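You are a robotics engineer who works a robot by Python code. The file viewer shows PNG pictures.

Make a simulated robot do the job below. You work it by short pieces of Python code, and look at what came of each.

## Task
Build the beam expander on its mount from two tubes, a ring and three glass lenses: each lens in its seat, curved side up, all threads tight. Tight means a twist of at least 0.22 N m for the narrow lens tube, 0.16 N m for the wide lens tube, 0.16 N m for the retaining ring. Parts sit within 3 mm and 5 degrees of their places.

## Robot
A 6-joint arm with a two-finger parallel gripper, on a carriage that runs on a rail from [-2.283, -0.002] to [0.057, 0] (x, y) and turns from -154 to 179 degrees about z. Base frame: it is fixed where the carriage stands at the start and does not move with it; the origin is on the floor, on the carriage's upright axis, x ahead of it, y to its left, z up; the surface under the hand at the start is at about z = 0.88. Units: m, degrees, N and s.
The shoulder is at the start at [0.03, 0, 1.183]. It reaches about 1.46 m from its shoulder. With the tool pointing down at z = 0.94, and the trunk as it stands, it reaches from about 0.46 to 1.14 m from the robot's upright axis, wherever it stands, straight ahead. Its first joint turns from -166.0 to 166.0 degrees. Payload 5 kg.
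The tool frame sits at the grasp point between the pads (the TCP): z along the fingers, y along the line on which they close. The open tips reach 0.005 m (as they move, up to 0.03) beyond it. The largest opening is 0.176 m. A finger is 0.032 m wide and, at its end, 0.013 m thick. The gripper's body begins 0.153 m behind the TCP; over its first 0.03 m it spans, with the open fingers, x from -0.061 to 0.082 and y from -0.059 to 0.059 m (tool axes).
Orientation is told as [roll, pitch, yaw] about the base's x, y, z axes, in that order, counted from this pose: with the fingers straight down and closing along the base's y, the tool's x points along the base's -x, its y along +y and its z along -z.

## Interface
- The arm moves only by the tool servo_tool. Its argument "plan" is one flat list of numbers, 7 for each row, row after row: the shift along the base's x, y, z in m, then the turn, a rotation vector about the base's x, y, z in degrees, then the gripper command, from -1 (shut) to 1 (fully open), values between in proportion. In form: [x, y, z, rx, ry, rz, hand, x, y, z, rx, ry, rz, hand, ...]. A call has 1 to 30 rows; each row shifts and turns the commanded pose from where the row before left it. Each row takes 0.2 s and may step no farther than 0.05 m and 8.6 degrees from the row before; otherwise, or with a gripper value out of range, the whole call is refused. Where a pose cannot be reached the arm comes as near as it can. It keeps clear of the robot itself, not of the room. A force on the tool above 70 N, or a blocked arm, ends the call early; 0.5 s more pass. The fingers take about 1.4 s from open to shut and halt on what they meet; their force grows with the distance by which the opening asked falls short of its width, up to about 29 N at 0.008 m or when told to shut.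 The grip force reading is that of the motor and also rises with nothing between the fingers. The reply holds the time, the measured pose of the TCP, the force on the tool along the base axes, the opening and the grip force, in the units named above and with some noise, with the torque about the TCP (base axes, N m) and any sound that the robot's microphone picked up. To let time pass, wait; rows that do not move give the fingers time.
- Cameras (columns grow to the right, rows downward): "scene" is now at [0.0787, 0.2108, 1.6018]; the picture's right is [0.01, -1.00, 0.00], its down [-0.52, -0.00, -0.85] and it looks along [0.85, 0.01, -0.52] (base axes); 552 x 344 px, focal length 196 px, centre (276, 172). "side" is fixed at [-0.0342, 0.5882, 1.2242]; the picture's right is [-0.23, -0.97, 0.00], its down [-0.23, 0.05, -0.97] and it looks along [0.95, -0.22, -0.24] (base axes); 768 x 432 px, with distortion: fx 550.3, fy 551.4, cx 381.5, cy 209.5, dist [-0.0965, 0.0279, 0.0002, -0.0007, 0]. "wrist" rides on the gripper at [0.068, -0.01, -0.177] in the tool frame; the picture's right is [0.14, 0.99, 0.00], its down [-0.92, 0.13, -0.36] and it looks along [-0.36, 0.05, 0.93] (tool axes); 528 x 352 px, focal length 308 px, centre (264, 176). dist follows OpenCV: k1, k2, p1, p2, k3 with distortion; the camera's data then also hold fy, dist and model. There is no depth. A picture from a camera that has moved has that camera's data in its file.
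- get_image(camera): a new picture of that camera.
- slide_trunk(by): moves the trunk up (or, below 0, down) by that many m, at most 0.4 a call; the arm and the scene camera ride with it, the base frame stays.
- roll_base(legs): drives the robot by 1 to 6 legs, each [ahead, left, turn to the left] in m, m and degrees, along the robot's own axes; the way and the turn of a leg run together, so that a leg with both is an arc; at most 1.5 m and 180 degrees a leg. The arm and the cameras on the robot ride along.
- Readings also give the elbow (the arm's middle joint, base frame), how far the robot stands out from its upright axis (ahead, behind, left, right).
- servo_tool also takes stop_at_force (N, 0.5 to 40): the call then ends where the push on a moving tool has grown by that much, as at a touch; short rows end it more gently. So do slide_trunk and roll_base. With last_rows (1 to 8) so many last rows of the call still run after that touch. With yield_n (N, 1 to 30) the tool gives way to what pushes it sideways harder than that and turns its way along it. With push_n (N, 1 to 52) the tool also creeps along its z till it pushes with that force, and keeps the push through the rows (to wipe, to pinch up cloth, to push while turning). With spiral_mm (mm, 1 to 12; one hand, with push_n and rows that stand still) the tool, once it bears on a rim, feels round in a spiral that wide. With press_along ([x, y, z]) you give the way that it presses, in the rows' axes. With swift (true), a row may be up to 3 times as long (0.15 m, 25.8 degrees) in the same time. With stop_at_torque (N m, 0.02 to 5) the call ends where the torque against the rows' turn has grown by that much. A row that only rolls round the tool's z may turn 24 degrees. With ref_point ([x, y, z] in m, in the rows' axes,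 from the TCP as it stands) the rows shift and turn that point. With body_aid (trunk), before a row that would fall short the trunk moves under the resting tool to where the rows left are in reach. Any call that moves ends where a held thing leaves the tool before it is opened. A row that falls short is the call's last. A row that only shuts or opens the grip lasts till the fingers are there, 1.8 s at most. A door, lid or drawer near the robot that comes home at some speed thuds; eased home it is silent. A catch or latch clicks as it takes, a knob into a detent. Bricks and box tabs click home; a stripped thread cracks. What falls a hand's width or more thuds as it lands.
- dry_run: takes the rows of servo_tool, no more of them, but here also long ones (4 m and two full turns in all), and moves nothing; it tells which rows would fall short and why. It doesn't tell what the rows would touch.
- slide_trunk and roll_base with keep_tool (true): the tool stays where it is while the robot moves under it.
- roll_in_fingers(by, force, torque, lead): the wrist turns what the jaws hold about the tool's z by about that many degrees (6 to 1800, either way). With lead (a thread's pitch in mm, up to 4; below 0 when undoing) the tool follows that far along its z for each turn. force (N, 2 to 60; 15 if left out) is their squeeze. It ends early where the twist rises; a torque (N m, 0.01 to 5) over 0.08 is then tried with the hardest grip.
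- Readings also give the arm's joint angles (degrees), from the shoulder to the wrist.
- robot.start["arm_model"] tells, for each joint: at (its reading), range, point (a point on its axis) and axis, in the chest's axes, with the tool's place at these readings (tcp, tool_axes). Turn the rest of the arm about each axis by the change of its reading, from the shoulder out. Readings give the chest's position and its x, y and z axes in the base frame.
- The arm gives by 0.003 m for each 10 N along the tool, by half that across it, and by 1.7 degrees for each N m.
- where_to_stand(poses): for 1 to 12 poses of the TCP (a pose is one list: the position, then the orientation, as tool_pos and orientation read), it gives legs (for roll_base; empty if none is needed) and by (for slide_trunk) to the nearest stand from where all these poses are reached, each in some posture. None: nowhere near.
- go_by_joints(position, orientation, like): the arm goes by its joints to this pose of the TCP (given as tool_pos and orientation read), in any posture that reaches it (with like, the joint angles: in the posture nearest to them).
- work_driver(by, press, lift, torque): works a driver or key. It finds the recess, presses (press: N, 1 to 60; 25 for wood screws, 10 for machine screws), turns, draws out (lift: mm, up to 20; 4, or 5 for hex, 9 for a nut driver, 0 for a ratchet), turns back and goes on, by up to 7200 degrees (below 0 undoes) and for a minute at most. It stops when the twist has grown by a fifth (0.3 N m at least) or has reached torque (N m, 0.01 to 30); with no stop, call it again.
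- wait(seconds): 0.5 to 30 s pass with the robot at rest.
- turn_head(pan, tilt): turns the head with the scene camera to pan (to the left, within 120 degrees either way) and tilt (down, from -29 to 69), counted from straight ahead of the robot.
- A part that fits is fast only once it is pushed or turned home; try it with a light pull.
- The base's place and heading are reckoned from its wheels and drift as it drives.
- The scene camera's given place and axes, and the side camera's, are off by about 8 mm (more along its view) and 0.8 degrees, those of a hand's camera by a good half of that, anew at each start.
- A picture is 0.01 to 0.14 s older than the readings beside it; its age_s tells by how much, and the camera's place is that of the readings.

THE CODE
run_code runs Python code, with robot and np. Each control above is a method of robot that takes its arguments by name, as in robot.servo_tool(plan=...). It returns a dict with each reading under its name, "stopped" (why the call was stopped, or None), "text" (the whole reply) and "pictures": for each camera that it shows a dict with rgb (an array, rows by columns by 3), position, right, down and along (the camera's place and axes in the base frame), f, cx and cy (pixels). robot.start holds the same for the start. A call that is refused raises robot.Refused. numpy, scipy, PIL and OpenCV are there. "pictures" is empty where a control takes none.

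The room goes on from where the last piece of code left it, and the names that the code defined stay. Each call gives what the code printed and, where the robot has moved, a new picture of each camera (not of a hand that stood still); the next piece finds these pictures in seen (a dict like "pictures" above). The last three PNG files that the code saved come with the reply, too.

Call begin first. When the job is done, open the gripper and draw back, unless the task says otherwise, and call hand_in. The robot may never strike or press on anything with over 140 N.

Request:
begin()

```text
The code runs in /workdir/runs/start0.
time_s: 0.0
tool_pos: [0.5781, 0.294, 1.2238]
orientation: [0.0, 0.0, 0.0]
force: [0.4, 0.2, -0.5]
ft_torque: [-0.01, 0.04, 0.02]
finger_gap: 0.1764
grasp_force: 0.0
joint angles: [-28.2, 15.2, 0.0, 110.8, 0.0, 53.9, 28.2]
elbow: [0.2189, 0.1026, 1.7961]
trunk travel left (down, up): [-0.15, 0.2]
robot x, y, heading: [0.0034, 0.0009, -0.2]
stands out: [0.647, 2.513, 0.414, 0.247]
chest position: [0.0004, 0.0011, 1.1829]
chest axes: [[1.0, 0.0, 0.0], [0.0, 1.0, 0.0], [0.0, 0.0, 1.0]]
head pan, tilt: [0.5, 31.5]
at 0 s; pictures: scene, wrist, side
```

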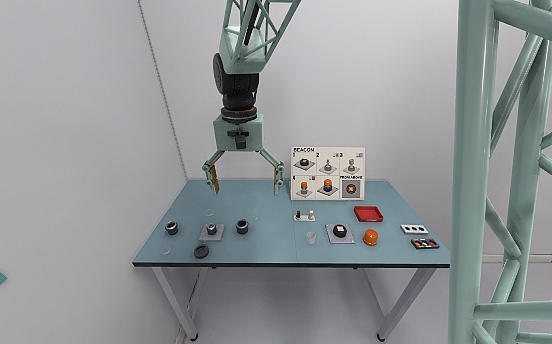

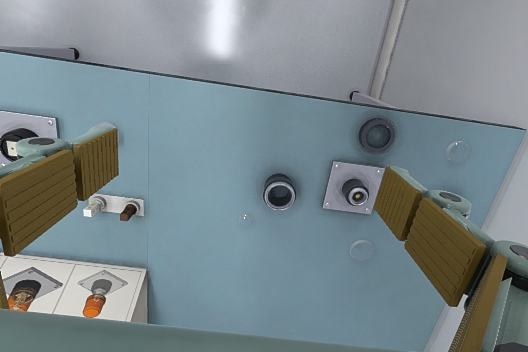

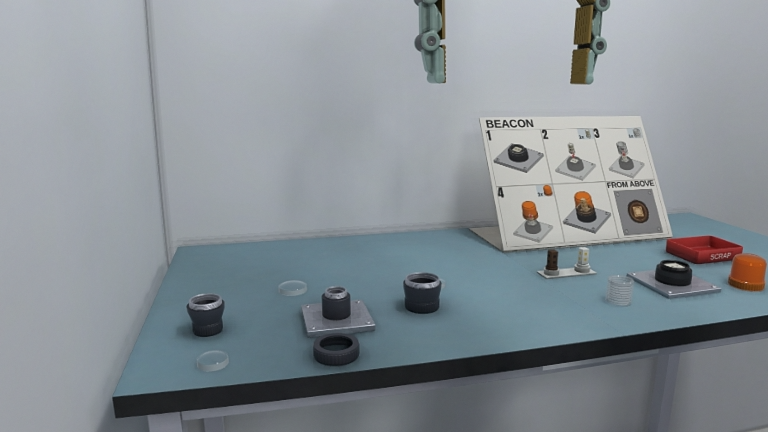

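```python
import numpy as np, cv2
from PIL import Image
print(robot.start.keys())
print(robot.start['arm_model'])
for k,p in robot.start['pictures'].items():
    print(k,{a:(b if a!='rgb' else b.shape) for a,b in p.items()})
def crop(p,x0,y0,x1,y1,s,name):
    im=p['rgb'] if isinstance(p,dict) else p
    c=im[y0:y1,x0:x1]
    c=cv2.resize(c,None,fx=s,fy=s,interpolation=cv2.INTER_CUBIC)
    Image.fromarray(c).save(name)
P=robot.start['pictures']
crop(P['side'],160,250,480,390,4,'a.png')
crop(P['wrist'],220,100,500,280,4,'b.png')
crop(P['scene'],130,170,300,280,7,'c.png')
```

```text
dict_keys(['stopped', 'text', 'time_s', 'tool_pos', 'orientation', 'force', 'ft_torque', 'finger_gap', 'grasp_force', 'joint angles', 'elbow', 'trunk travel left (down, up)', 'robot x, y, heading', 'stands out', 'chest position', 'chest axes', 'head pan, tilt', 'pictures', 'arm_model'])
{'at': [-28.23, 15.25, 0.0, 110.82, 0.0, 53.93, 28.22], 'range': [[-164.0, 164.0], [-84.0, 118.0], [0.0, 0.0], [2.0, 147.0], [-164.0, 164.0], [-115.0, 115.0], [-172.0, 172.0]], 'point': [[0.03, 0.0, -0.178], [0.03, 0.0, 0.0], [0.0752, 0.0242, 0.188], [0.2188, 0.1013, 0.6149], [0.3493, 0.1714, 0.5627], [0.5771, 0.2937, 0.3744], [0.5772, 0.2937, 0.3044]], 'axis': [[0.0, 0.0, -1.0], [-0.473, 0.8811, 0.0], [0.0, 0.0, 0.0], [-0.473, 0.8811, 0.0], [0.7122, 0.3824, -0.5887], [-0.473, 0.8811, 0.0], [0.0001, 0.0, -1.0]], 'slides': [False, False, False, False, False, False, False], 'tcp': [0.5772, 0.2937, 0.0414], 'tool_axes': [[-1.0, -0.0002, -0.0001], [-0.0002, 1.0, 0.0], [0.0001, 0.0, -1.0]]}
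scene {'position': array([0.0787, 0.2108, 1.6018]), 'right': array([ 0.0081, -1.    ,  0.    ]), 'down': array([-0.5227, -0.0042, -0.8525]), 'along': array([ 0.8525,  0.0069, -0.5227]), 'f': 196.4, 'cx': 276.0, 'cy': 172.0, 'age_s': 0.08, 'rgb': (344, 552, 3)}
wrist {'position': array([0.5088, 0.2833, 1.4015]), 'right': array([-1.389e-01,  9.903e-01, -5.000e-04]), 'down': array([0.9228, 0.1296, 0.3628]), 'along': array([ 0.3593,  0.0499, -0.9319]), 'f': 308.3, 'cx': 264.0, 'cy': 176.0, 'age_s': 0.072, 'rgb': (352, 528, 3)}
side {'position': array([-0.0342,  0.5882,  1.2242]), 'right': array([-0.2253, -0.9743,  0.    ]), 'down': array([-0.2316,  0.0536, -0.9713]), 'along': array([ 0.9463, -0.2189, -0.2378]), 'f': 550.3, 'cx': 381.5, 'cy': 209.5, 'fy': 551.4, 'dist': array([-0.0965,  0.0279,  0.0002, -0.0007,  0.    ]), 'model': 'radial', 'age_s': 0.094, 'rgb': (432, 768, 3)}
at 0 s; pictures: a.png, b.png, c.png
```

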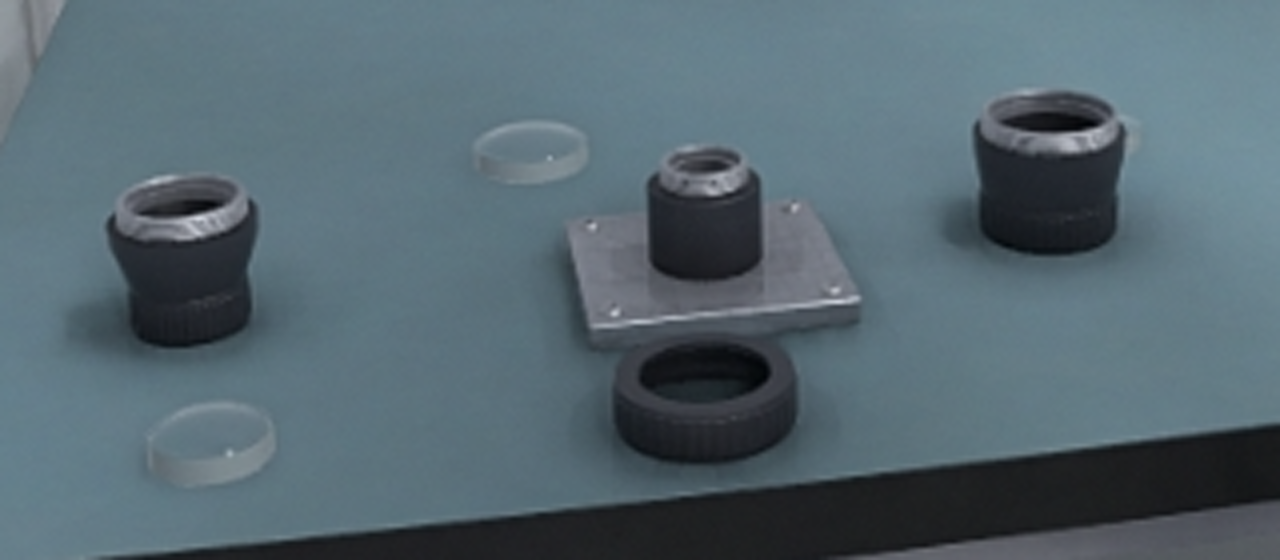

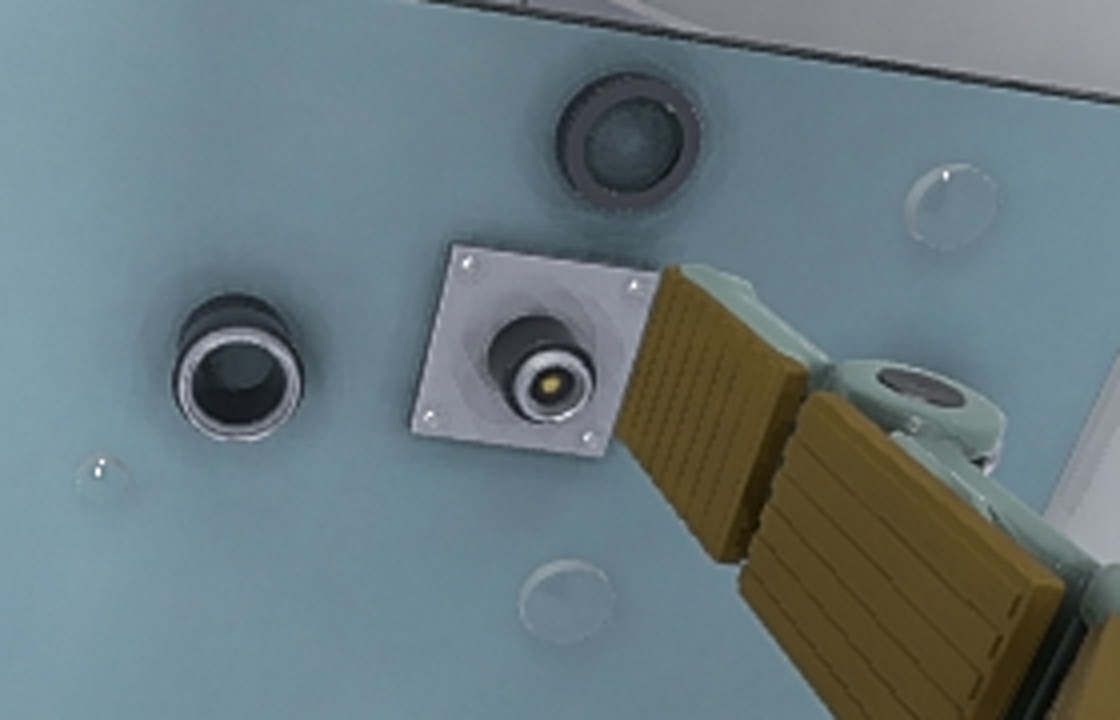

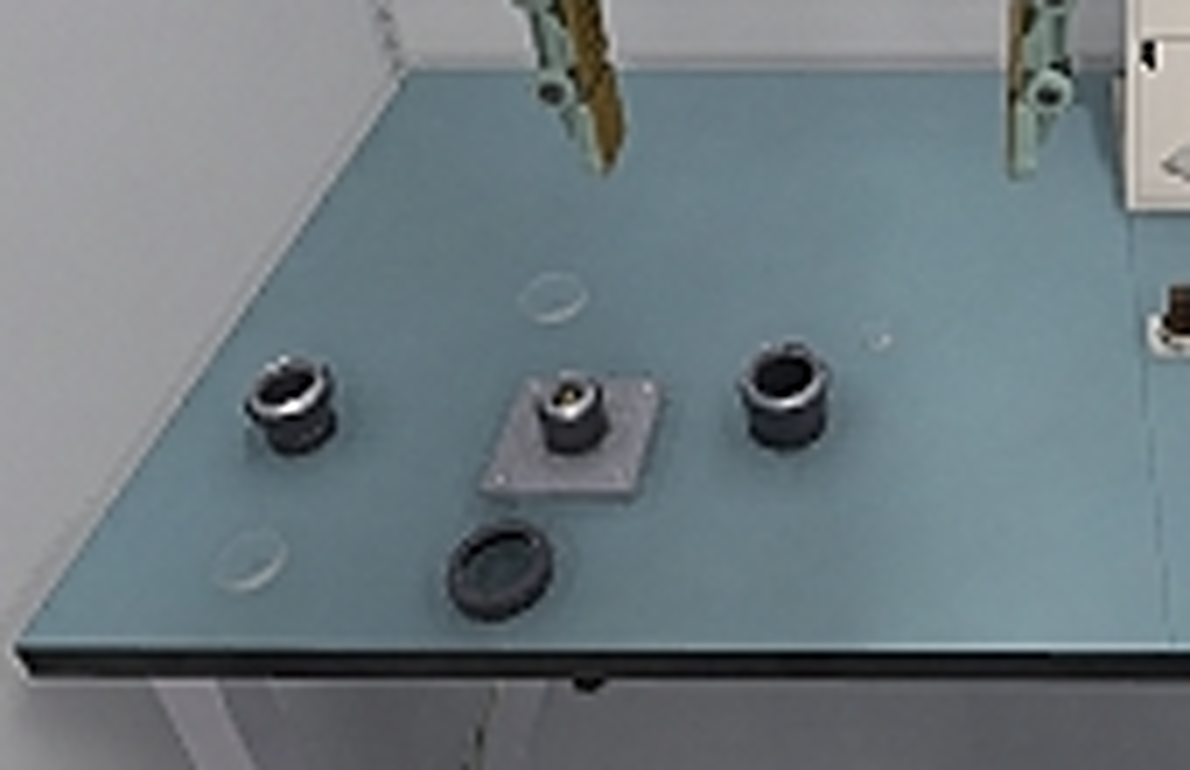

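```python
from scipy.spatial.transform import Rotation as Rot
def ray(p,u,v):
    if 'dist' in p:
        K=np.array([[p['f'],0,p['cx']],[0,p.get('fy',p['f']),p['cy']],[0,0,1]])
        x,y=cv2.undistortPoints(np.array([[[u,v]]],float),K,np.array(p['dist']))[0,0]
    else:
        x=(u-p['cx'])/p['f'];y=(v-p['cy'])/p['f']
    d=p['along']+x*p['right']+y*p['down']
    return d/np.linalg.norm(d)
def onz(p,u,v,z):
    d=ray(p,u,v);o=p['position']
    return o+d*(z-o[2])/d[2]
def proj(p,X):
    X=np.atleast_2d(X)-p['position']
    x=X@p['right'];y=X@p['down'];z=X@p['along']
    x=x/z;y=y/z
    if 'dist' in p:
        k1,k2,p1,p2,k3=p['dist'];r2=x*x+y*y
        q=1+k1*r2+k2*r2*r2+k3*r2**3
        x,y=x*q+2*p1*x*y+p2*(r2+2*x*x),y*q+p1*(r2+2*y*y)+2*p2*x*y
    return np.stack([p['cx']+p['f']*x,p['cy']+p.get('fy',p['f'])*y],1)
def tri(obs):
    A=np.zeros((3,3));b=np.zeros(3)
    for p,u,v in obs:
        d=ray(p,u,v);M=np.eye(3)-np.outer(d,d);A+=M;b+=M@p['position']
    X=np.linalg.solve(A,b)
    return X,[np.round(proj(p,X)[0]-[u,v],1) for p,u,v in obs]
np.set_printoptions(precision=4,suppress=True)
W=P['wrist'];S=P['side'];C=P['scene']
print('mount top',tri([(W,358,196),(S,336,291),(C,211.5,226.5)]))
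print('wide top',tri([(W,279.5,196),(S,422.5,277),(C,242,224)]))
print('narrow top',tri([(S,205.5,298),(C,171,225)]))
print('ring top',tri([(W,377,136),(S,336,342),(C,201.5,251)]))
print('lensA',tri([(W,458,151.5),(S,212.5,360),(C,166,250)]))
print('lensB',tri([(W,361.5,250),(S,292.5,287),(C,209,212.5)]))
print('lensS',tri([(W,245.5,219.5),(C,255,218)]))
for n,uv in dict(A=(458,151.5),B=(361.5,250),S=(245.5,219.5)).items(): print(n,onz(W,*uv,0.885))
```

```text
mount top (array([0.7055, 0.4888, 0.9231]), [array([9.3, 0.2]), array([-2.8, -1.2]), array([4.3, 0.6])])
wide top (array([0.7193, 0.3537, 0.9289]), [array([ 8.7, -1.1]), array([-2.4, -1.7]), array([3.9, 0.1])])
narrow top (array([0.691 , 0.673 , 0.9403]), [array([-6. , -5.2]), array([1.9, 1.6])])
ring top (array([0.6025, 0.5049, 0.8936]), [array([10. , -1.1]), array([-3.2,  0.1]), array([ 5. , -0.1])])
lensA (array([0.614 , 0.6614, 0.8795]), [array([10.4, -0.1]), array([-4.3,  0.2]), array([5.3, 0.4])])
lensB (array([0.8376, 0.5439, 0.8828]), [array([9.2, 0.8]), array([-2.7, -1.2]), array([4.4, 0.7])])
lensS (array([0.7748, 0.3029, 0.9197]), [array([ 8.7, -2.1]), array([ 3.1, -1.1])])
A [0.6155 0.6395 0.885 ]
B [0.837  0.5243 0.885 ]
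S [0.8008 0.2884 0.885 ]
at 0 s; pictures: none, as the robot has not moved
```

```python
R0=np.diag([-1.,1,-1])
def Rof(o): return Rot.from_euler('xyz',o,degrees=True).as_matrix()@R0
def oof(R): return Rot.from_matrix(R@R0.T).as_euler('xyz',degrees=True)
st={'r':robot.start,'g':1.0}
def upd(r):
    st['r']=r; return r
def show(r=None,full=False):
    r=r or st['r']
    if full: print(r['text'])
    else: print('t',r['time_s'],'pos',r['tool_pos'],'ori',r['orientation'],'F',r['force'],'T',r['ft_torque'],'gap',r['finger_gap'],'gf',r['grasp_force'],'stop',r['stopped'])
def rows_to(pos=None,ori=None,g=None,step=0.03,astep=6,n=None,R=None):
    r=st['r'];p0=np.array(r['tool_pos']);Ra=Rof(r['orientation'])
    d=np.zeros(3) if pos is None else np.array(pos)-p0
    if R is None and ori is not None: R=Rof(ori)
    rv=np.zeros(3) if R is None else Rot.from_matrix(R@Ra.T).as_rotvec(degrees=True)
    if g is None: g=st['g']
    if n is None: n=max(1,int(np.ceil(np.linalg.norm(d)/step)),int(np.ceil(np.linalg.norm(rv)/astep)))
    return [list(d/n)+list(rv/n)+[g] for i in range(n)]
def run(rows,**kw):
    for i in range(0,len(rows),30):
        ch=rows[i:i+30]
        r=upd(robot.servo_tool(plan=[float(x) for row in ch for x in row],**kw))
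        st['g']=ch[-1][6]
        if r['stopped']: print('STOP',r['stopped']);break
    return r
def move(pos=None,ori=None,g=None,step=0.03,astep=6,n=None,R=None,**kw):
    return run(rows_to(pos,ori,g,step,astep,n,R),**kw)
def still(n=2,g=None,**kw):
    return run([[0]*6+[st['g'] if g is None else g]]*n,**kw)
def shot(cam='wrist'):
    r=robot.get_image(camera=cam)
    p=r['pictures'][cam]
    p['tool_pos']=np.array(r.get('tool_pos',st['r']['tool_pos']));p['ori']=np.array(r.get('orientation',st['r']['orientation']))
    return p
for uv in [(133,263),(188,180),(451,265)]: print(onz(C,*uv,0.88))
for uv in [(113,397),(178,247)]: print(onz(S,*uv,0.88))
r=move([0.70,0.47,1.06],[0,0,0]);show(r,True)
r=robot.get_image(camera='wrist');print(r.keys(), r['text'])
```

```text
[0.5541 0.7874 0.88  ]
[1.1503 0.7997 0.88  ]
[ 0.5557 -0.4796  0.88  ]
[0.5477 0.761  0.88  ]
[1.1121 0.7573 0.88  ]
time_s: 2.3
tool_pos: [0.7006, 0.4696, 1.0613]
orientation: [-0.4, 0.4, 0.0]
force: [-0.2, 0.1, 0.5]
ft_torque: [0.05, -0.03, -0.01]
finger_gap: 0.1764
grasp_force: 0.0
joint angles: [-35.1, 38.1, 0.0, 92.5, -0.2, 50.0, 35.1]
elbow: [0.3871, 0.2468, 1.6665]
joints allow a turn about the tool's z of: [130.0, -200.0]
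trunk travel left (down, up): [-0.15, 0.2]
robot x, y, heading: [0.0034, 0.0009, -0.2]
stands out: [0.775, 2.513, 0.59, 0.247]
chest position: [0.0001, 0.0008, 1.1829]
chest axes: [[1.0, -0.0001, 0.0002], [0.0001, 1.0, 0.0003], [-0.0002, -0.0003, 1.0]]
head pan, tilt: [0.5, 31.5]
dict_keys(['stopped', 'text', 'taken', 'pictures']) taken
at 2 s; pictures: scene, wrist, side
```

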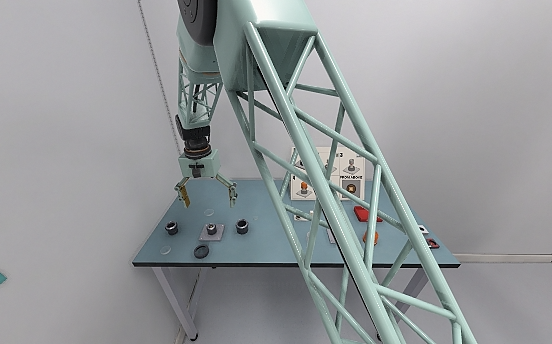

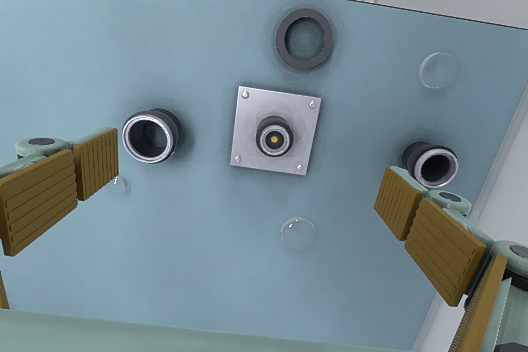

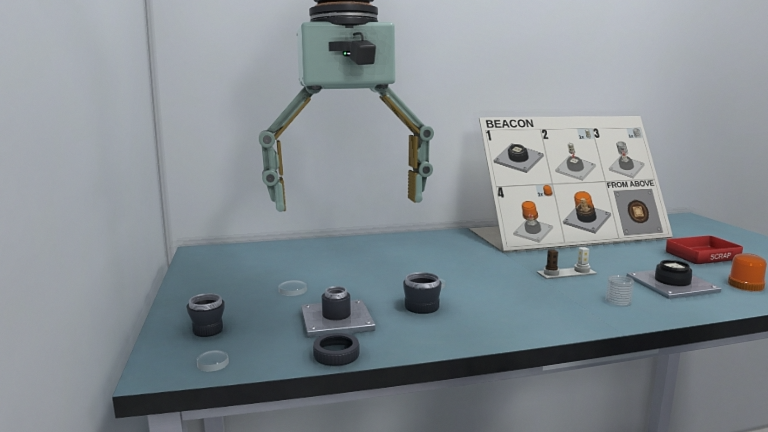

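```python
def view(n=2):
    r=still(n)
    p=robot.get_image(camera='wrist')['pictures']['wrist']
    p['tool_pos']=np.array(r['tool_pos']);p['ori']=np.array(r['orientation'])
    return p
views=[]
views.append(view())
for pos,ori in [([0.70,0.47,1.0],[0,0,0]),([0.70,0.47,1.0],[0,0,-60]),([0.70,0.47,1.0],[0,0,-120]),([0.72,0.44,1.06],[0,0,-90]),([0.66,0.50,1.03],[0,0,-20]),([0.70,0.47,1.0],[0,0,60]),([0.70,0.47,1.0],[0,0,120]),([0.70,0.47,1.0],[0,0,178]),([0.73,0.50,1.06],[0,0,100]),([0.75,0.45,1.02],[0,0,20])]:
    move(pos,ori,astep=8);views.append(view());show()
def sheet(ims,name,cols=3,s=1):
    h,w=ims[0].shape[:2];rows=int(np.ceil(len(ims)/cols))
    o=np.zeros((rows*h,cols*w,3),np.uint8)
    for i,m in enumerate(ims): o[i//cols*h:(i//cols+1)*h,i%cols*w:(i%cols+1)*w]=m
    if s!=1:o=cv2.resize(o,None,fx=s,fy=s,interpolation=cv2.INTER_CUBIC)
    Image.fromarray(o).save(name)
sheet([v['rgb'] for v in views],'a.png')
```

```text
t 4.3 pos [0.6988, 0.472, 0.9988] ori [0.0, 0.0, 0.0] F [0.4, 0.2, 0.2] T [-0.01, 0.0, 0.01] gap 0.1764 gf 0.1 stop None
t 6.8 pos [0.6995, 0.4674, 0.9998] ori [-0.1, -0.2, -60.1] F [0.3, 0.7, -1.0] T [0.0, 0.01, -0.02] gap 0.1764 gf 0.1 stop None
t 9.3 pos [0.7, 0.4703, 1.0005] ori [0.0, 0.1, -120.0] F [0.2, 0.1, 0.5] T [-0.04, -0.01, 0.01] gap 0.1764 gf 0.1 stop None
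t 11.3 pos [0.7203, 0.4387, 1.0617] ori [-0.1, 0.2, -89.9] F [-1.3, 0.1, -1.0] T [0.05, -0.02, 0.0] gap 0.1764 gf 0.1 stop None
t 14.0 pos [0.6614, 0.5016, 1.0277] ori [0.1, -0.2, -19.9] F [-0.4, -0.9, -0.1] T [0.0, 0.01, -0.02] gap 0.1764 gf 0.1 stop None
t 16.8 pos [0.6989, 0.4693, 0.9996] ori [0.1, 0.4, 59.9] F [-0.1, 0.8, -0.4] T [-0.02, 0.07, -0.03] gap 0.1764 gf 0.1 stop None
t 19.3 pos [0.6999, 0.4704, 0.9997] ori [0.0, -0.1, 119.9] F [0.3, 0.4, 0.9] T [-0.02, -0.02, 0.01] gap 0.1764 gf 0.0 stop None
t 21.8 pos [0.6994, 0.4678, 0.9993] ori [0.1, -0.2, 178.2] F [0.4, -0.8, 0.4] T [-0.03, 0.0, 0.02] gap 0.1764 gf 0.1 stop None
t 24.7 pos [0.7326, 0.5017, 1.0614] ori [0.0, 0.1, 100.0] F [-0.4, -0.4, 0.2] T [-0.01, 0.01, 0.0] gap 0.1764 gf 0.1 stop None
t 27.8 pos [0.7466, 0.4498, 1.0175] ori [0.0, 0.3, 20.2] F [0.6, 0.0, -0.5] T [-0.02, -0.02, -0.03] gap 0.1764 gf 0.1 stop None
at 28 s; pictures: scene, wrist, side, a.png
```

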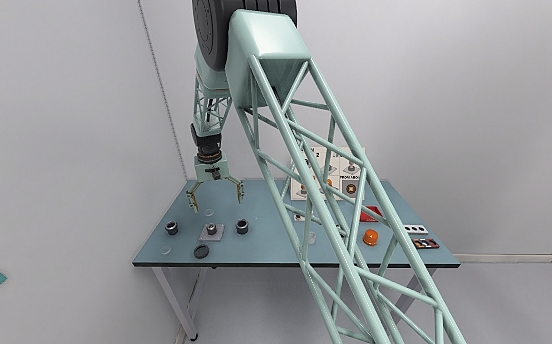

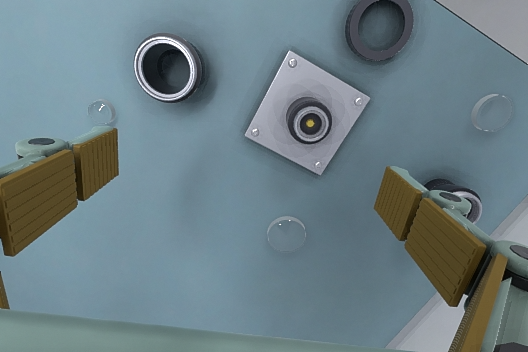

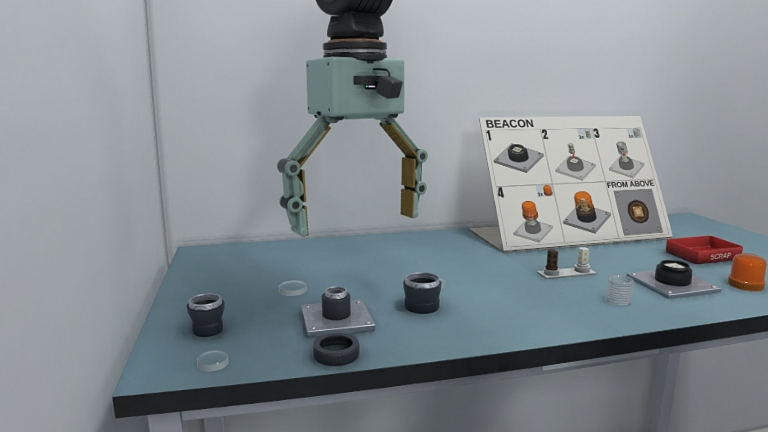

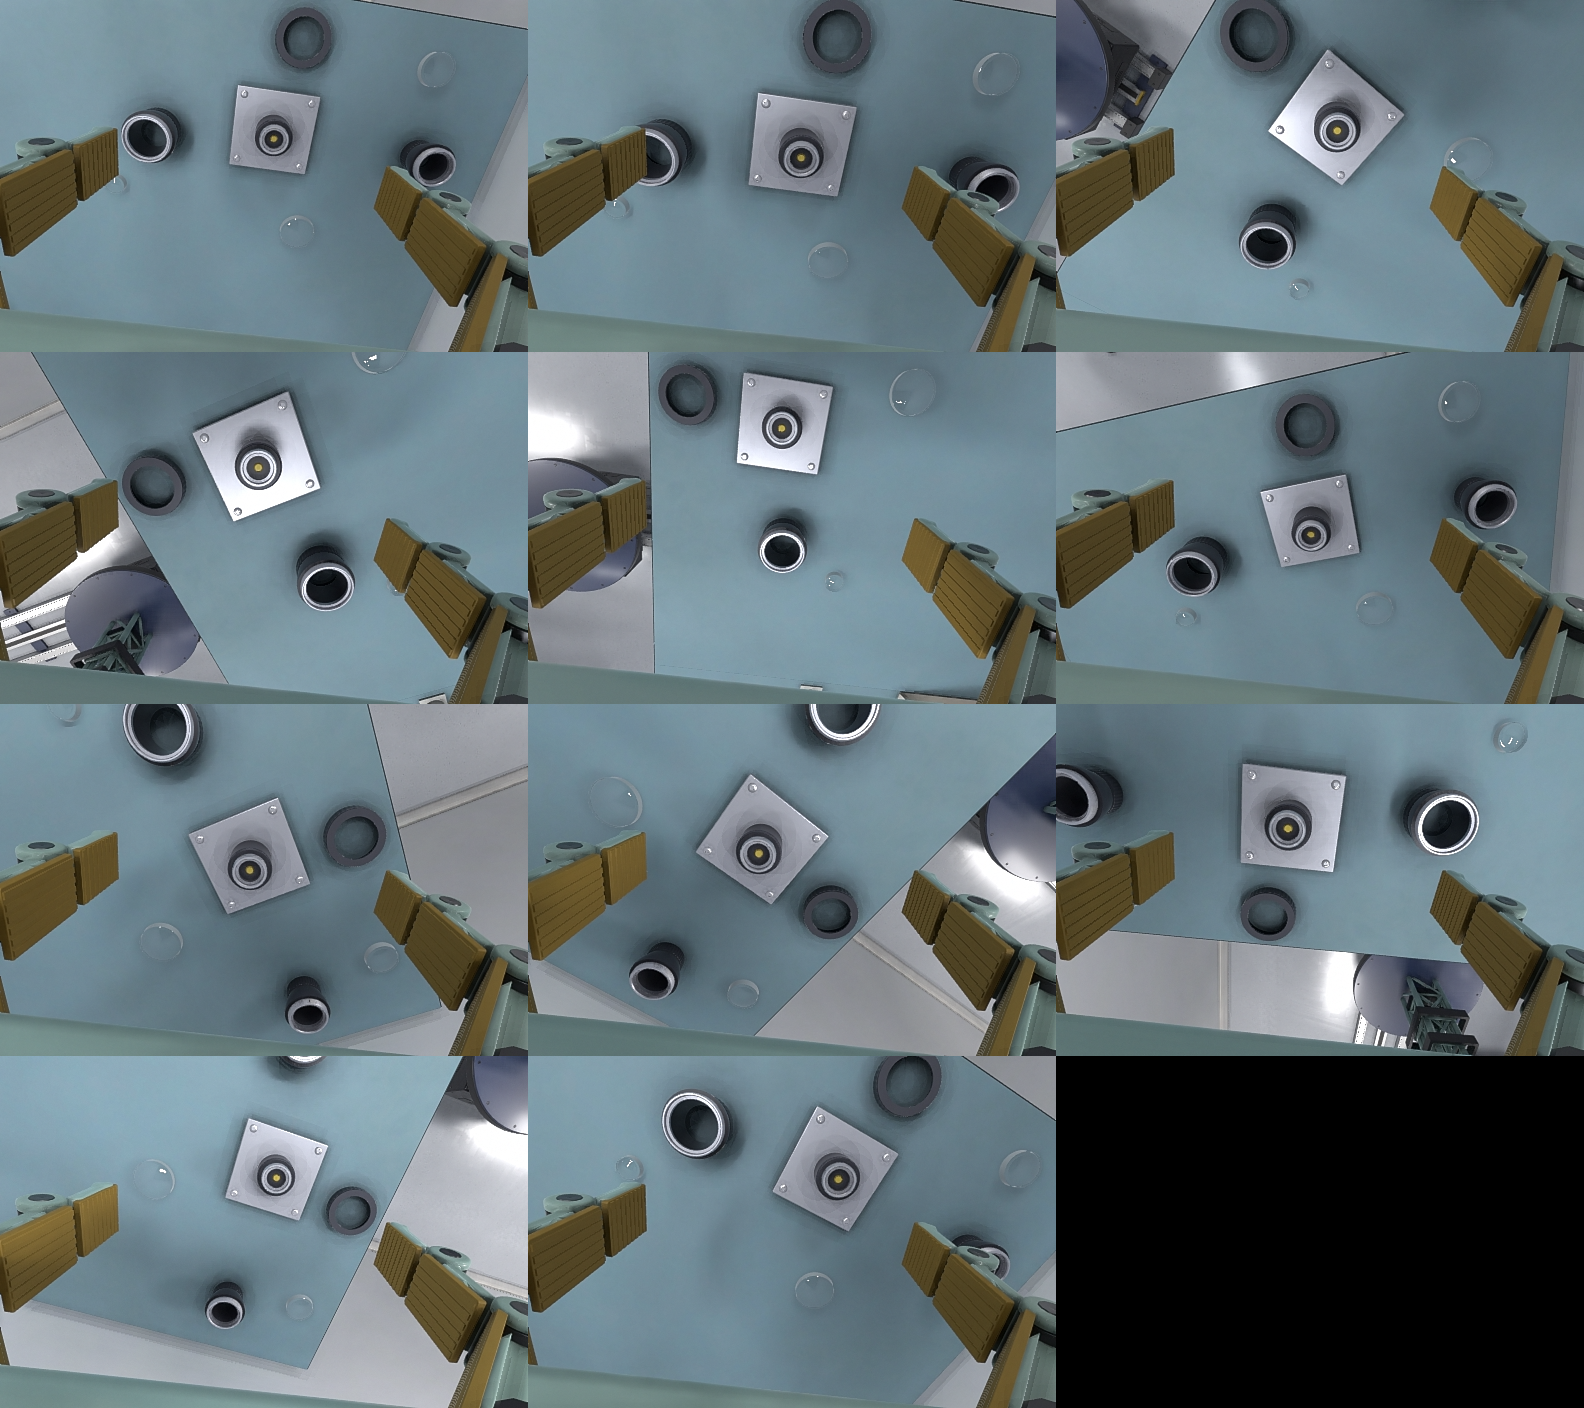

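```python
for v in views:
    R=Rof(v['ori']);Rc=np.stack([v['right'],v['down'],v['along']],1)
    print(R.T@(v['position']-v['tool_pos']),Rot.from_matrix(R.T@Rc).as_rotvec(degrees=True))
def yellow(v,guess):
    im=v['rgb'].astype(float);u0,v0=int(guess[0]),int(guess[1])
    w=im[v0-18:v0+19,u0-18:u0+19]
    s=(w[...,0]+w[...,1])/2-w[...,2]
    j,i=np.unravel_index(np.argmax(cv2.GaussianBlur(s,(0,0),2)),s.shape)
    yy,xx=np.mgrid[:37,:37]
    m=np.clip(s-15,0,None)*(np.hypot(xx-i,yy-j)<7)
    return np.array([(m*xx).sum()/m.sum()+u0-18,(m*yy).sum()/m.sum()+v0-18])
ys=[yellow(v,proj(v,[0.703,0.473,0.92])[0]) for v in views]
print(np.array(ys))
print(tri([(v,*y) for v,y in zip(views,ys)]))
```

```text
[ 0.0677 -0.0115 -0.1774] [-17.4536 -15.2608  81.0872]
[ 0.0678 -0.0102 -0.1774] [-17.5583 -15.2114  81.0074]
[ 0.0685 -0.01   -0.178 ] [-17.45   -14.9346  81.1548]
[ 0.0671 -0.0098 -0.1769] [-17.6242 -15.1289  81.046 ]
[ 0.0683 -0.0081 -0.1759] [-17.4786 -15.1438  81.0394]
[ 0.0687 -0.011  -0.1783] [-17.3685 -15.2715  81.028 ]
[ 0.0683 -0.0099 -0.1772] [-17.4755 -15.1707  81.0744]
[ 0.0679 -0.009  -0.1775] [-17.4986 -15.3335  80.9387]
[ 0.0682 -0.0101 -0.1784] [-17.4673 -15.1888  81.0571]
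[ 0.068  -0.0077 -0.1786] [-17.4216 -15.1845  81.0644]
[ 0.0668 -0.0093 -0.1793] [-17.5473 -15.2268  81.1268]
code5:12: RuntimeWarning: invalid value encountered in scalar divide
  return np.array([(m*xx).sum()/m.sum()+u0-18,(m*yy).sum()/m.sum()+v0-18])
[[273.3705 138.3039]
 [272.6086 157.3327]
 [280.8038 130.0837]
 [257.9351 118.2078]
 [253.3222  75.9133]
 [254.5397 181.9894]
 [249.2389 164.5184]
 [     nan      nan]
 [     nan      nan]
 [280.     121.175 ]
 [309.8343 121.0947]]
(array([nan, nan, nan]), [array([nan, nan]), array([nan, nan]), array([nan, nan]), array([nan, nan]), array([nan, nan]), array([nan, nan]), array([nan, nan]), array([nan, nan]), array([nan, nan]), array([nan, nan]), array([nan, nan])])
at 28 s; pictures: none, as the robot has not moved
```

```python
seed=[(273,138),(272,157),(281,130),(258,116),(253,76),(255,182),(249,165),(231,149),(231,124),(276,121),(310,123)]
ys=[yellow(v,s) for v,s in zip(views,seed)]
print(np.array(ys))
from scipy.optimize import least_squares
def corr(p,c):
    Rc=np.stack([p['right'],p['down'],p['along']],1)
    R2=Rc@Rot.from_rotvec(c[3:6]).as_matrix()
    q=dict(p);q['position']=p['position']+Rc@c[:3];q['right'],q['down'],q['along']=R2.T
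    if len(c)>6:q['f']=p['f']*(1+c[6])
    return q
def res(x):
    return np.concatenate([proj(corr(v,x[:6]),x[6:9])[0]-y for v,y in zip(views,ys)]+[x[:3]/0.005*0.3,x[3:6]/0.01*0.3])
s=least_squares(res,np.r_[np.zeros(6),0.703,0.473,0.92],x_scale=0.01)
print(s.x,np.degrees(s.x[3:6]));print(s.fun[:22].reshape(-1,2))
sheet([cv2.resize(v['rgb'][max(0,int(y[1])-75):max(0,int(y[1])-75)+150,int(y[0])-75:int(y[0])+75],None,fx=3,fy=3,interpolation=cv2.INTER_CUBIC) for v,y in zip(views,ys)],'a.png',4)
```

```text
[[273.3705 138.3039]
 [272.6086 157.3327]
 [280.8038 130.0837]
 [257.8939 114.9491]
 [253.3214  75.8446]
 [254.5397 181.9894]
 [249.2914 165.5954]
 [230.3545 148.9237]
 [231.5494 124.0244]
 [275.9762 121.3642]
 [309.7917 122.9236]]
[ 0.0031 -0.0026 -0.0043 -0.0084  0.0223 -0.0191  0.7114  0.4898  0.9133] [-0.4819  1.2782 -1.095 ]
[[ 0.8447  0.0688]
 [-0.573  -0.4434]
 [-0.3305  0.8607]
 [ 0.2753 -0.5721]
 [-0.4878  0.0407]
 [-0.0041 -0.1321]
 [ 0.3647  1.1792]
 [ 0.3097 -0.9116]
 [-0.1095  0.0729]
 [-0.225   0.1874]
 [ 0.0057 -0.3155]]
at 28 s; pictures: a.png
```

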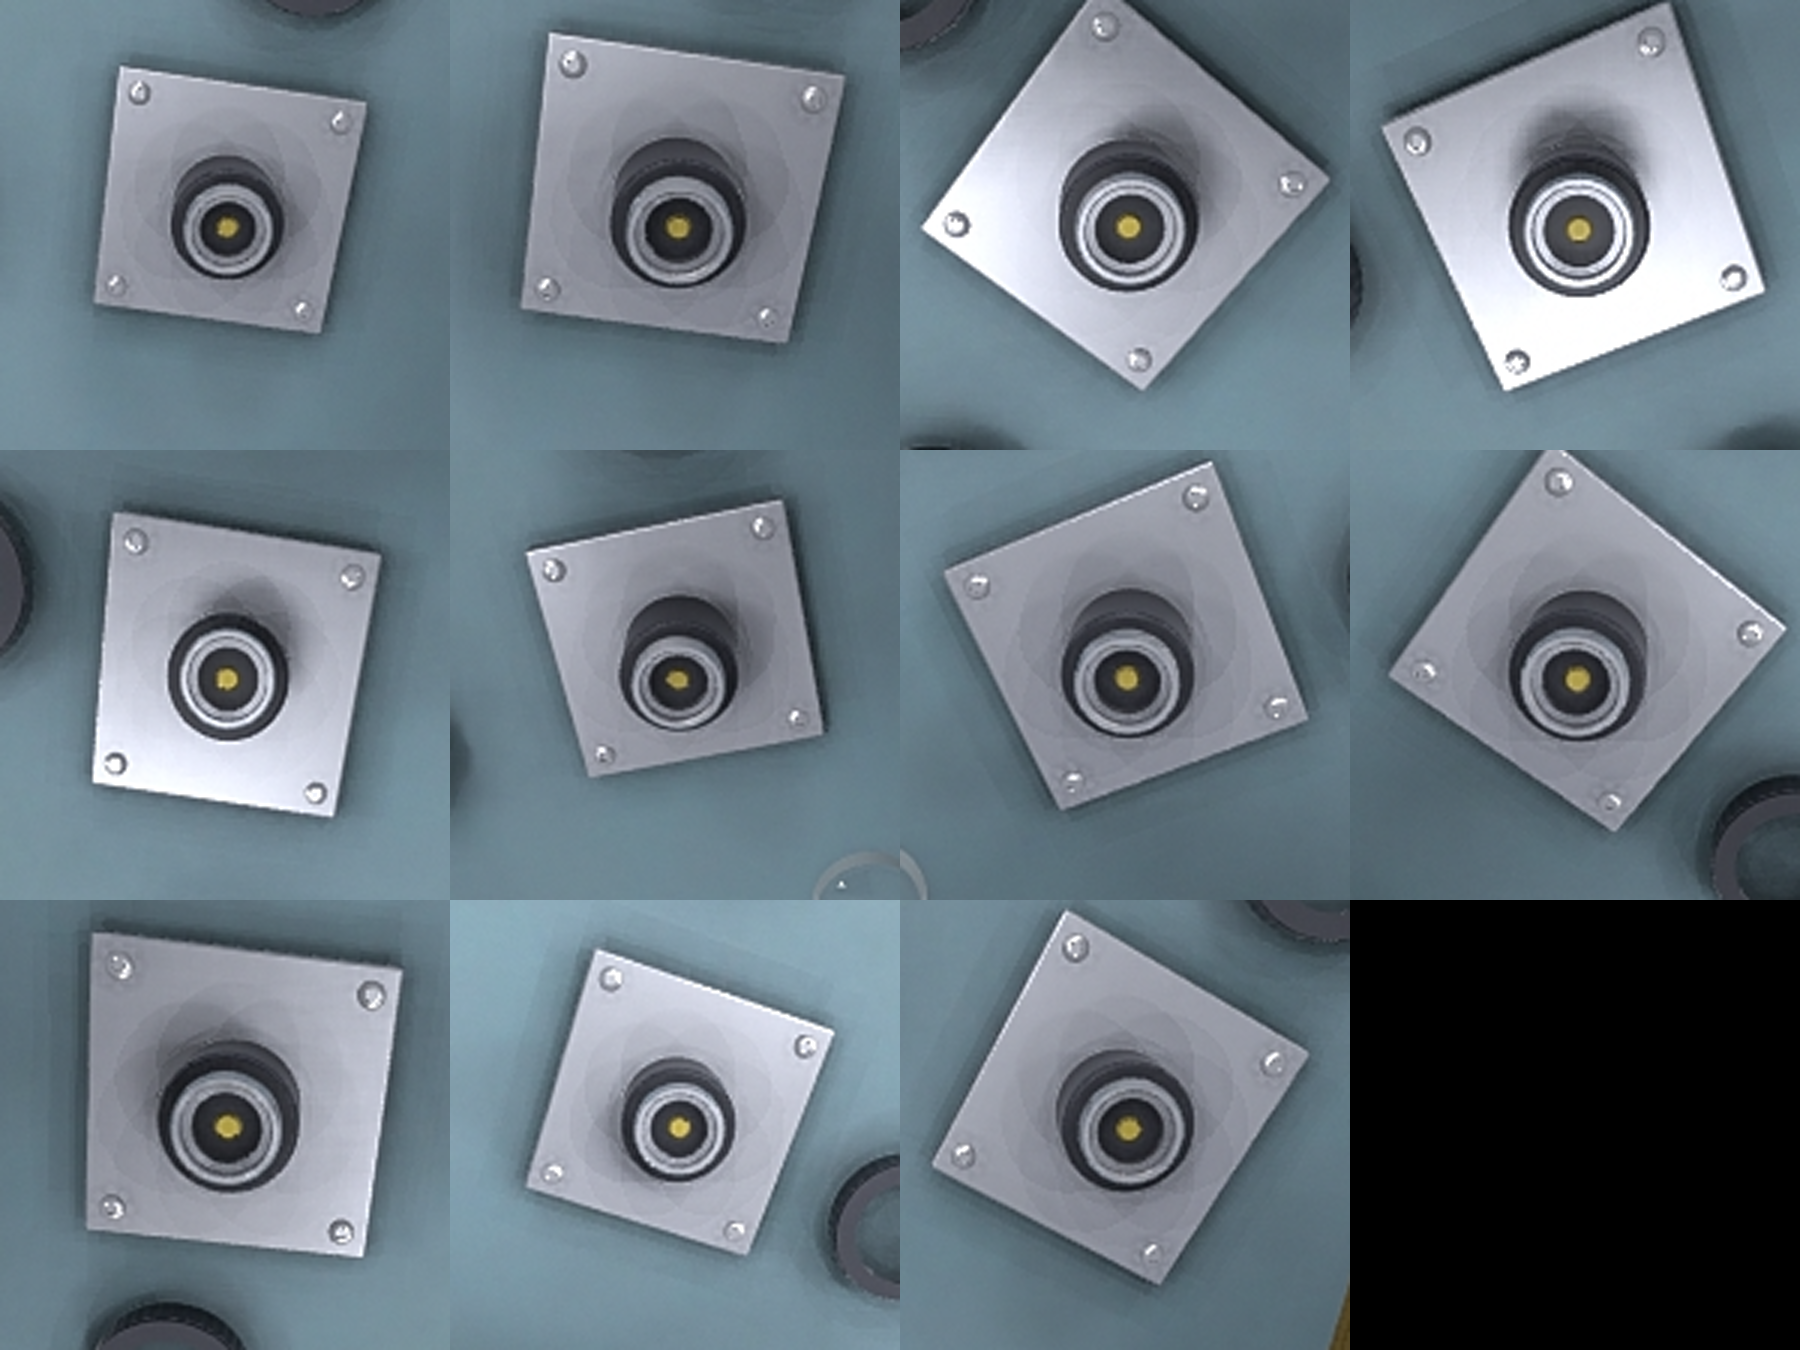

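```python
from scipy.ndimage import map_coordinates
cal=s.x[:6].copy()
sh={0:[(121,67),(366,102),(320,333),(95,302)],1:[(550,33),(845,76),(787,342),(522,308)],2:[(1329,179),(1143,390),(921,228)],3:[(1382,127),(1765,290),(1506,391)],
4:[(113,513),(380,555),(333,816),(93,782)],5:[(528,552),(782,500),(823,733),(590,776)],6:[(945,572),(1212,461),(1307,718),(1062,809)],7:[(1786,628),(1616,831),(1389,674)],
8:[(93,933),(402,970),(362,1257),(87,1228)],9:[(597,950),(834,1031),(747,1255),(527,1186)],10:[(1066,910),(1308,1054),(1159,1284),(933,1164)]}
def unsheet(i,pt):
    y=ys[i];x0=int(y[0])-75;y0=max(0,int(y[1])-75)
    return np.array([x0+(pt[0]-i%4*450+.5)/3-.5,y0+(pt[1]-i//4*450+.5)/3-.5])
C0=[onz(corr(views[1],cal),*unsheet(1,p),0.888) for p in sh[1]]
print(np.array(C0))
obs=[]
for i,l in sh.items():
    pr=proj(corr(views[i],cal),np.array(C0))
    for p in l:
        u=unsheet(i,p);k=np.argmin(np.linalg.norm(pr-u,axis=1));obs.append((i,k,u))
def res(x,usef=False):
    c=x[:6];X=x[6:9];Cn=x[9:21].reshape(4,3)
    cv=[corr(v,c) for v in views]
    return np.concatenate([proj(v,X)[0]-y for v,y in zip(cv,ys)]+[proj(cv[i],Cn[k])[0]-u for i,k,u in obs]+[x[:3]/0.005*0.3,x[3:6]/0.01*0.3])
s2=least_squares(res,np.r_[s.x,np.ravel(C0)],x_scale=0.01)
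print(s2.x[:9],np.degrees(s2.x[3:6]));print(s2.x[9:].reshape(4,3), s2.x[9:].reshape(4,3).mean(0));print(np.std(s2.fun))
J=s2.jac;print(np.sqrt(np.diag(np.linalg.inv(J.T@J)))[:9]*np.std(s2.fun))
cal=s2.x[:6].copy()
```

```text
[[0.6647 0.4433 0.888 ]
 [0.6627 0.5357 0.888 ]
 [0.7553 0.5378 0.888 ]
 [0.7571 0.4452 0.888 ]]
[ 0.0041  0.0007 -0.0136 -0.0088  0.0183 -0.0218  0.7114  0.4898  0.9223] [-0.5014  1.0504 -1.2489]
[[0.6652 0.4418 0.8908]
 [0.6632 0.5357 0.8919]
 [0.7578 0.5383 0.8908]
 [0.7595 0.4438 0.8908]] [0.7114 0.4899 0.8911]
0.49466289262693014
[0.0008 0.0029 0.0072 0.0025 0.0025 0.0025 0.0002 0.0002 0.0077]
at 28 s; pictures: none, as the robot has not moved
```

```python
tv=[]
for pos,ori in [([0.70,0.49,1.02],[25,0,0]),([0.70,0.49,1.02],[-25,0,0]),([0.71,0.49,1.0],[0,28,0]),([0.69,0.49,0.99],[0,-35,0])]:
    rows=rows_to(pos,ori,astep=7)
    d=robot.dry_run(plan=[float(x) for r_ in rows for x in r_]);print(d['text'][:200])
    run(rows);tv.append(view());show()
sheet([v['rgb'] for v in tv],'a.png',2,1.5)
```

```text
every row is in reach
t 29.9 pos [0.7027, 0.4892, 1.0233] ori [25.0, 0.0, -0.4] F [0.1, -0.4, -0.7] T [0.0, -0.01, -0.01] gap 0.1764 gf 0.0 stop None
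every row is in reach
t 32.5 pos [0.6979, 0.4892, 1.0201] ori [-24.9, -0.1, 0.1] F [0.5, -0.8, -0.2] T [-0.03, 0.01, -0.01] gap 0.1764 gf 0.0 stop None
every row is in reach
t 34.7 pos [0.7125, 0.4906, 1.0002] ori [0.0, 27.9, 0.0] F [-0.2, -0.4, -0.1] T [0.01, -0.04, -0.01] gap 0.1764 gf 0.2 stop None
every row is in reach
t 37.8 pos [0.6891, 0.4913, 0.9879] ori [-0.1, -34.7, -0.2] F [-0.3, 0.8, 0.4] T [0.02, -0.01, -0.01] gap 0.1764 gf 0.0 stop None
at 38 s; pictures: scene, wrist, side, a.png
```

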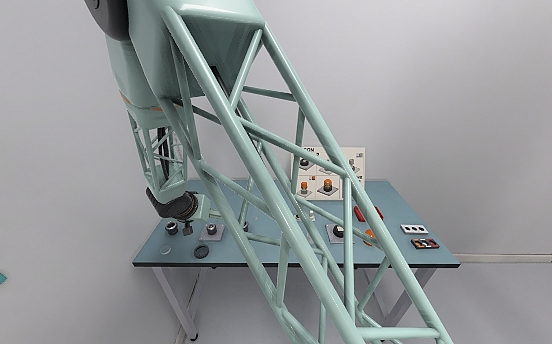

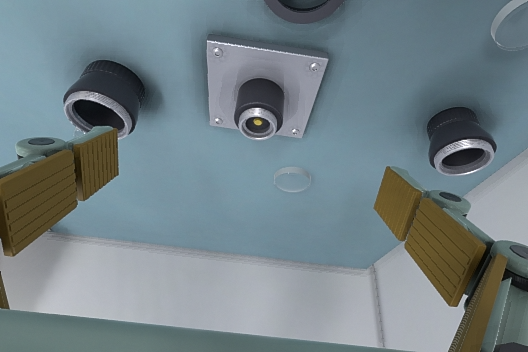

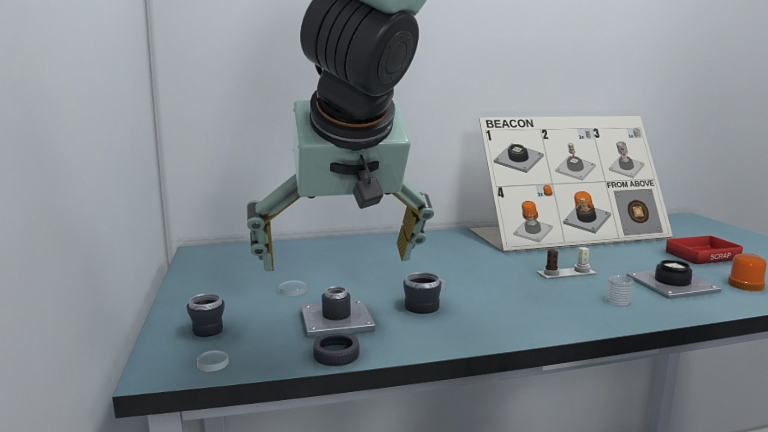

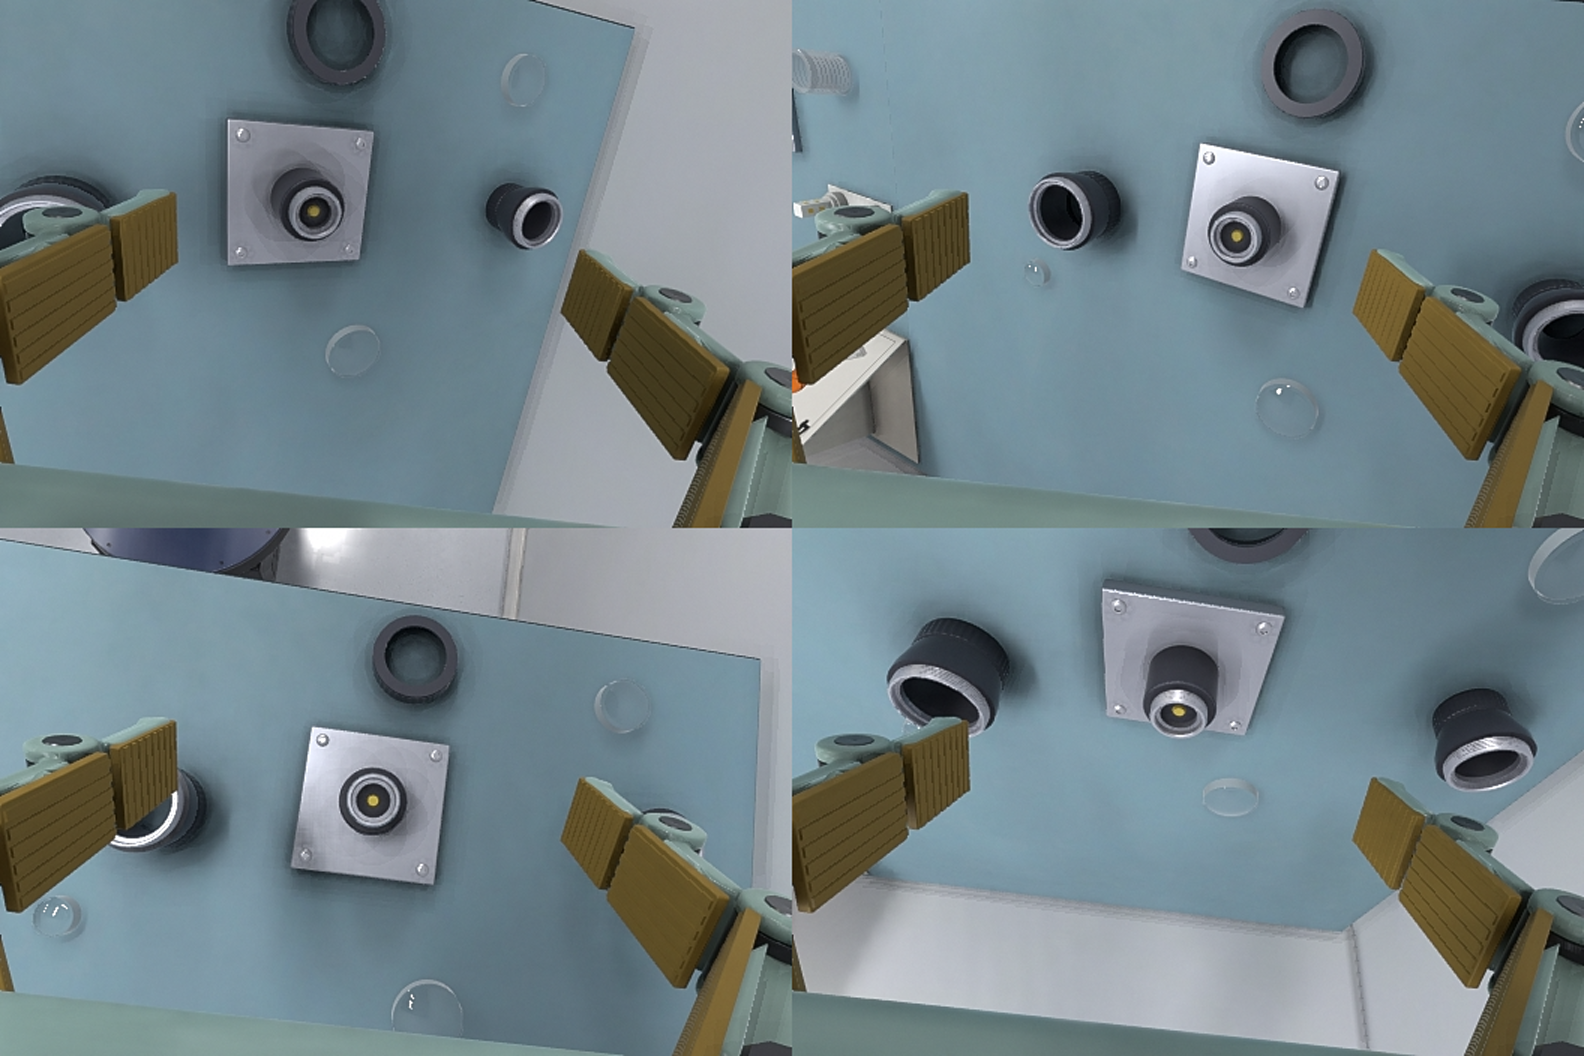

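```python
def un2(i,pt): return np.array([(pt[0]+.5)/1.5-.5-i%2*528,(pt[1]+.5)/1.5-.5-i//2*352])
sh2={0:[(228,120),(373,131),(358,260),(228,265)],1:[(1200,143),(1338,172),(1303,307),(1182,269)],2:[(312,727),(449,745),(433,884),(291,867)],3:[(1102,590),(1284,615),(1245,734),(1107,715)]}
yd=[(313,211),(1236,236),(373,801),(1178,712)]
views=views[:11];ys=ys[:11];obs=[o for o in obs if o[0]<11]
C1=s2.x[9:].reshape(4,3)
for i,v in enumerate(tv):
    views.append(v);ys.append(yellow(v,un2(i,yd[i])))
    pr=proj(corr(v,cal),C1)
    for p in sh2[i]:
        u=un2(i,p);k=np.argmin(np.linalg.norm(pr-u,axis=1));obs.append((11+i,k,u))
s2=least_squares(res,s2.x,x_scale=0.01)
print(s2.x[:9],np.degrees(s2.x[3:6]));print(s2.x[9:].reshape(4,3), s2.x[9:].reshape(4,3).mean(0));print(np.std(s2.fun))
J=s2.jac;print(np.sqrt(np.diag(np.linalg.inv(J.T@J)))[:9]*np.std(s2.fun))
cal=s2.x[:6].copy()
print(s2.fun[:30].reshape(-1,2))
crop(tv[3],40,40,528,200,3.5,'a.png')
```

```text
[ 0.005   0.0013 -0.0136 -0.0063  0.0142 -0.0142  0.7115  0.4897  0.9214] [-0.36    0.8122 -0.8146]
[[0.665  0.4421 0.8906]
 [0.6634 0.5365 0.8898]
 [0.7585 0.5381 0.8893]
 [0.7594 0.4433 0.8897]] [0.7116 0.49   0.8898]
0.5476740195377819
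[0.0007 0.0007 0.0007 0.0023 0.0021 0.0017 0.0002 0.0001 0.0005]
[[ 1.32    0.0878]
 [-0.3614 -0.6414]
 [-0.2293  0.7623]
 [ 0.4868 -0.5381]
 [-0.1808  0.4963]
 [ 0.7277 -0.2454]
 [ 0.7661  0.875 ]
 [ 0.744  -1.0139]
 [ 0.3045  0.1308]
 [ 0.1274  0.1029]
 [-0.0797 -0.5837]
 [-0.2442 -0.4775]
 [-0.1822  0.3812]
 [ 0.6445  0.6202]
 [-0.1188  0.5546]]
at 38 s; pictures: a.png
```

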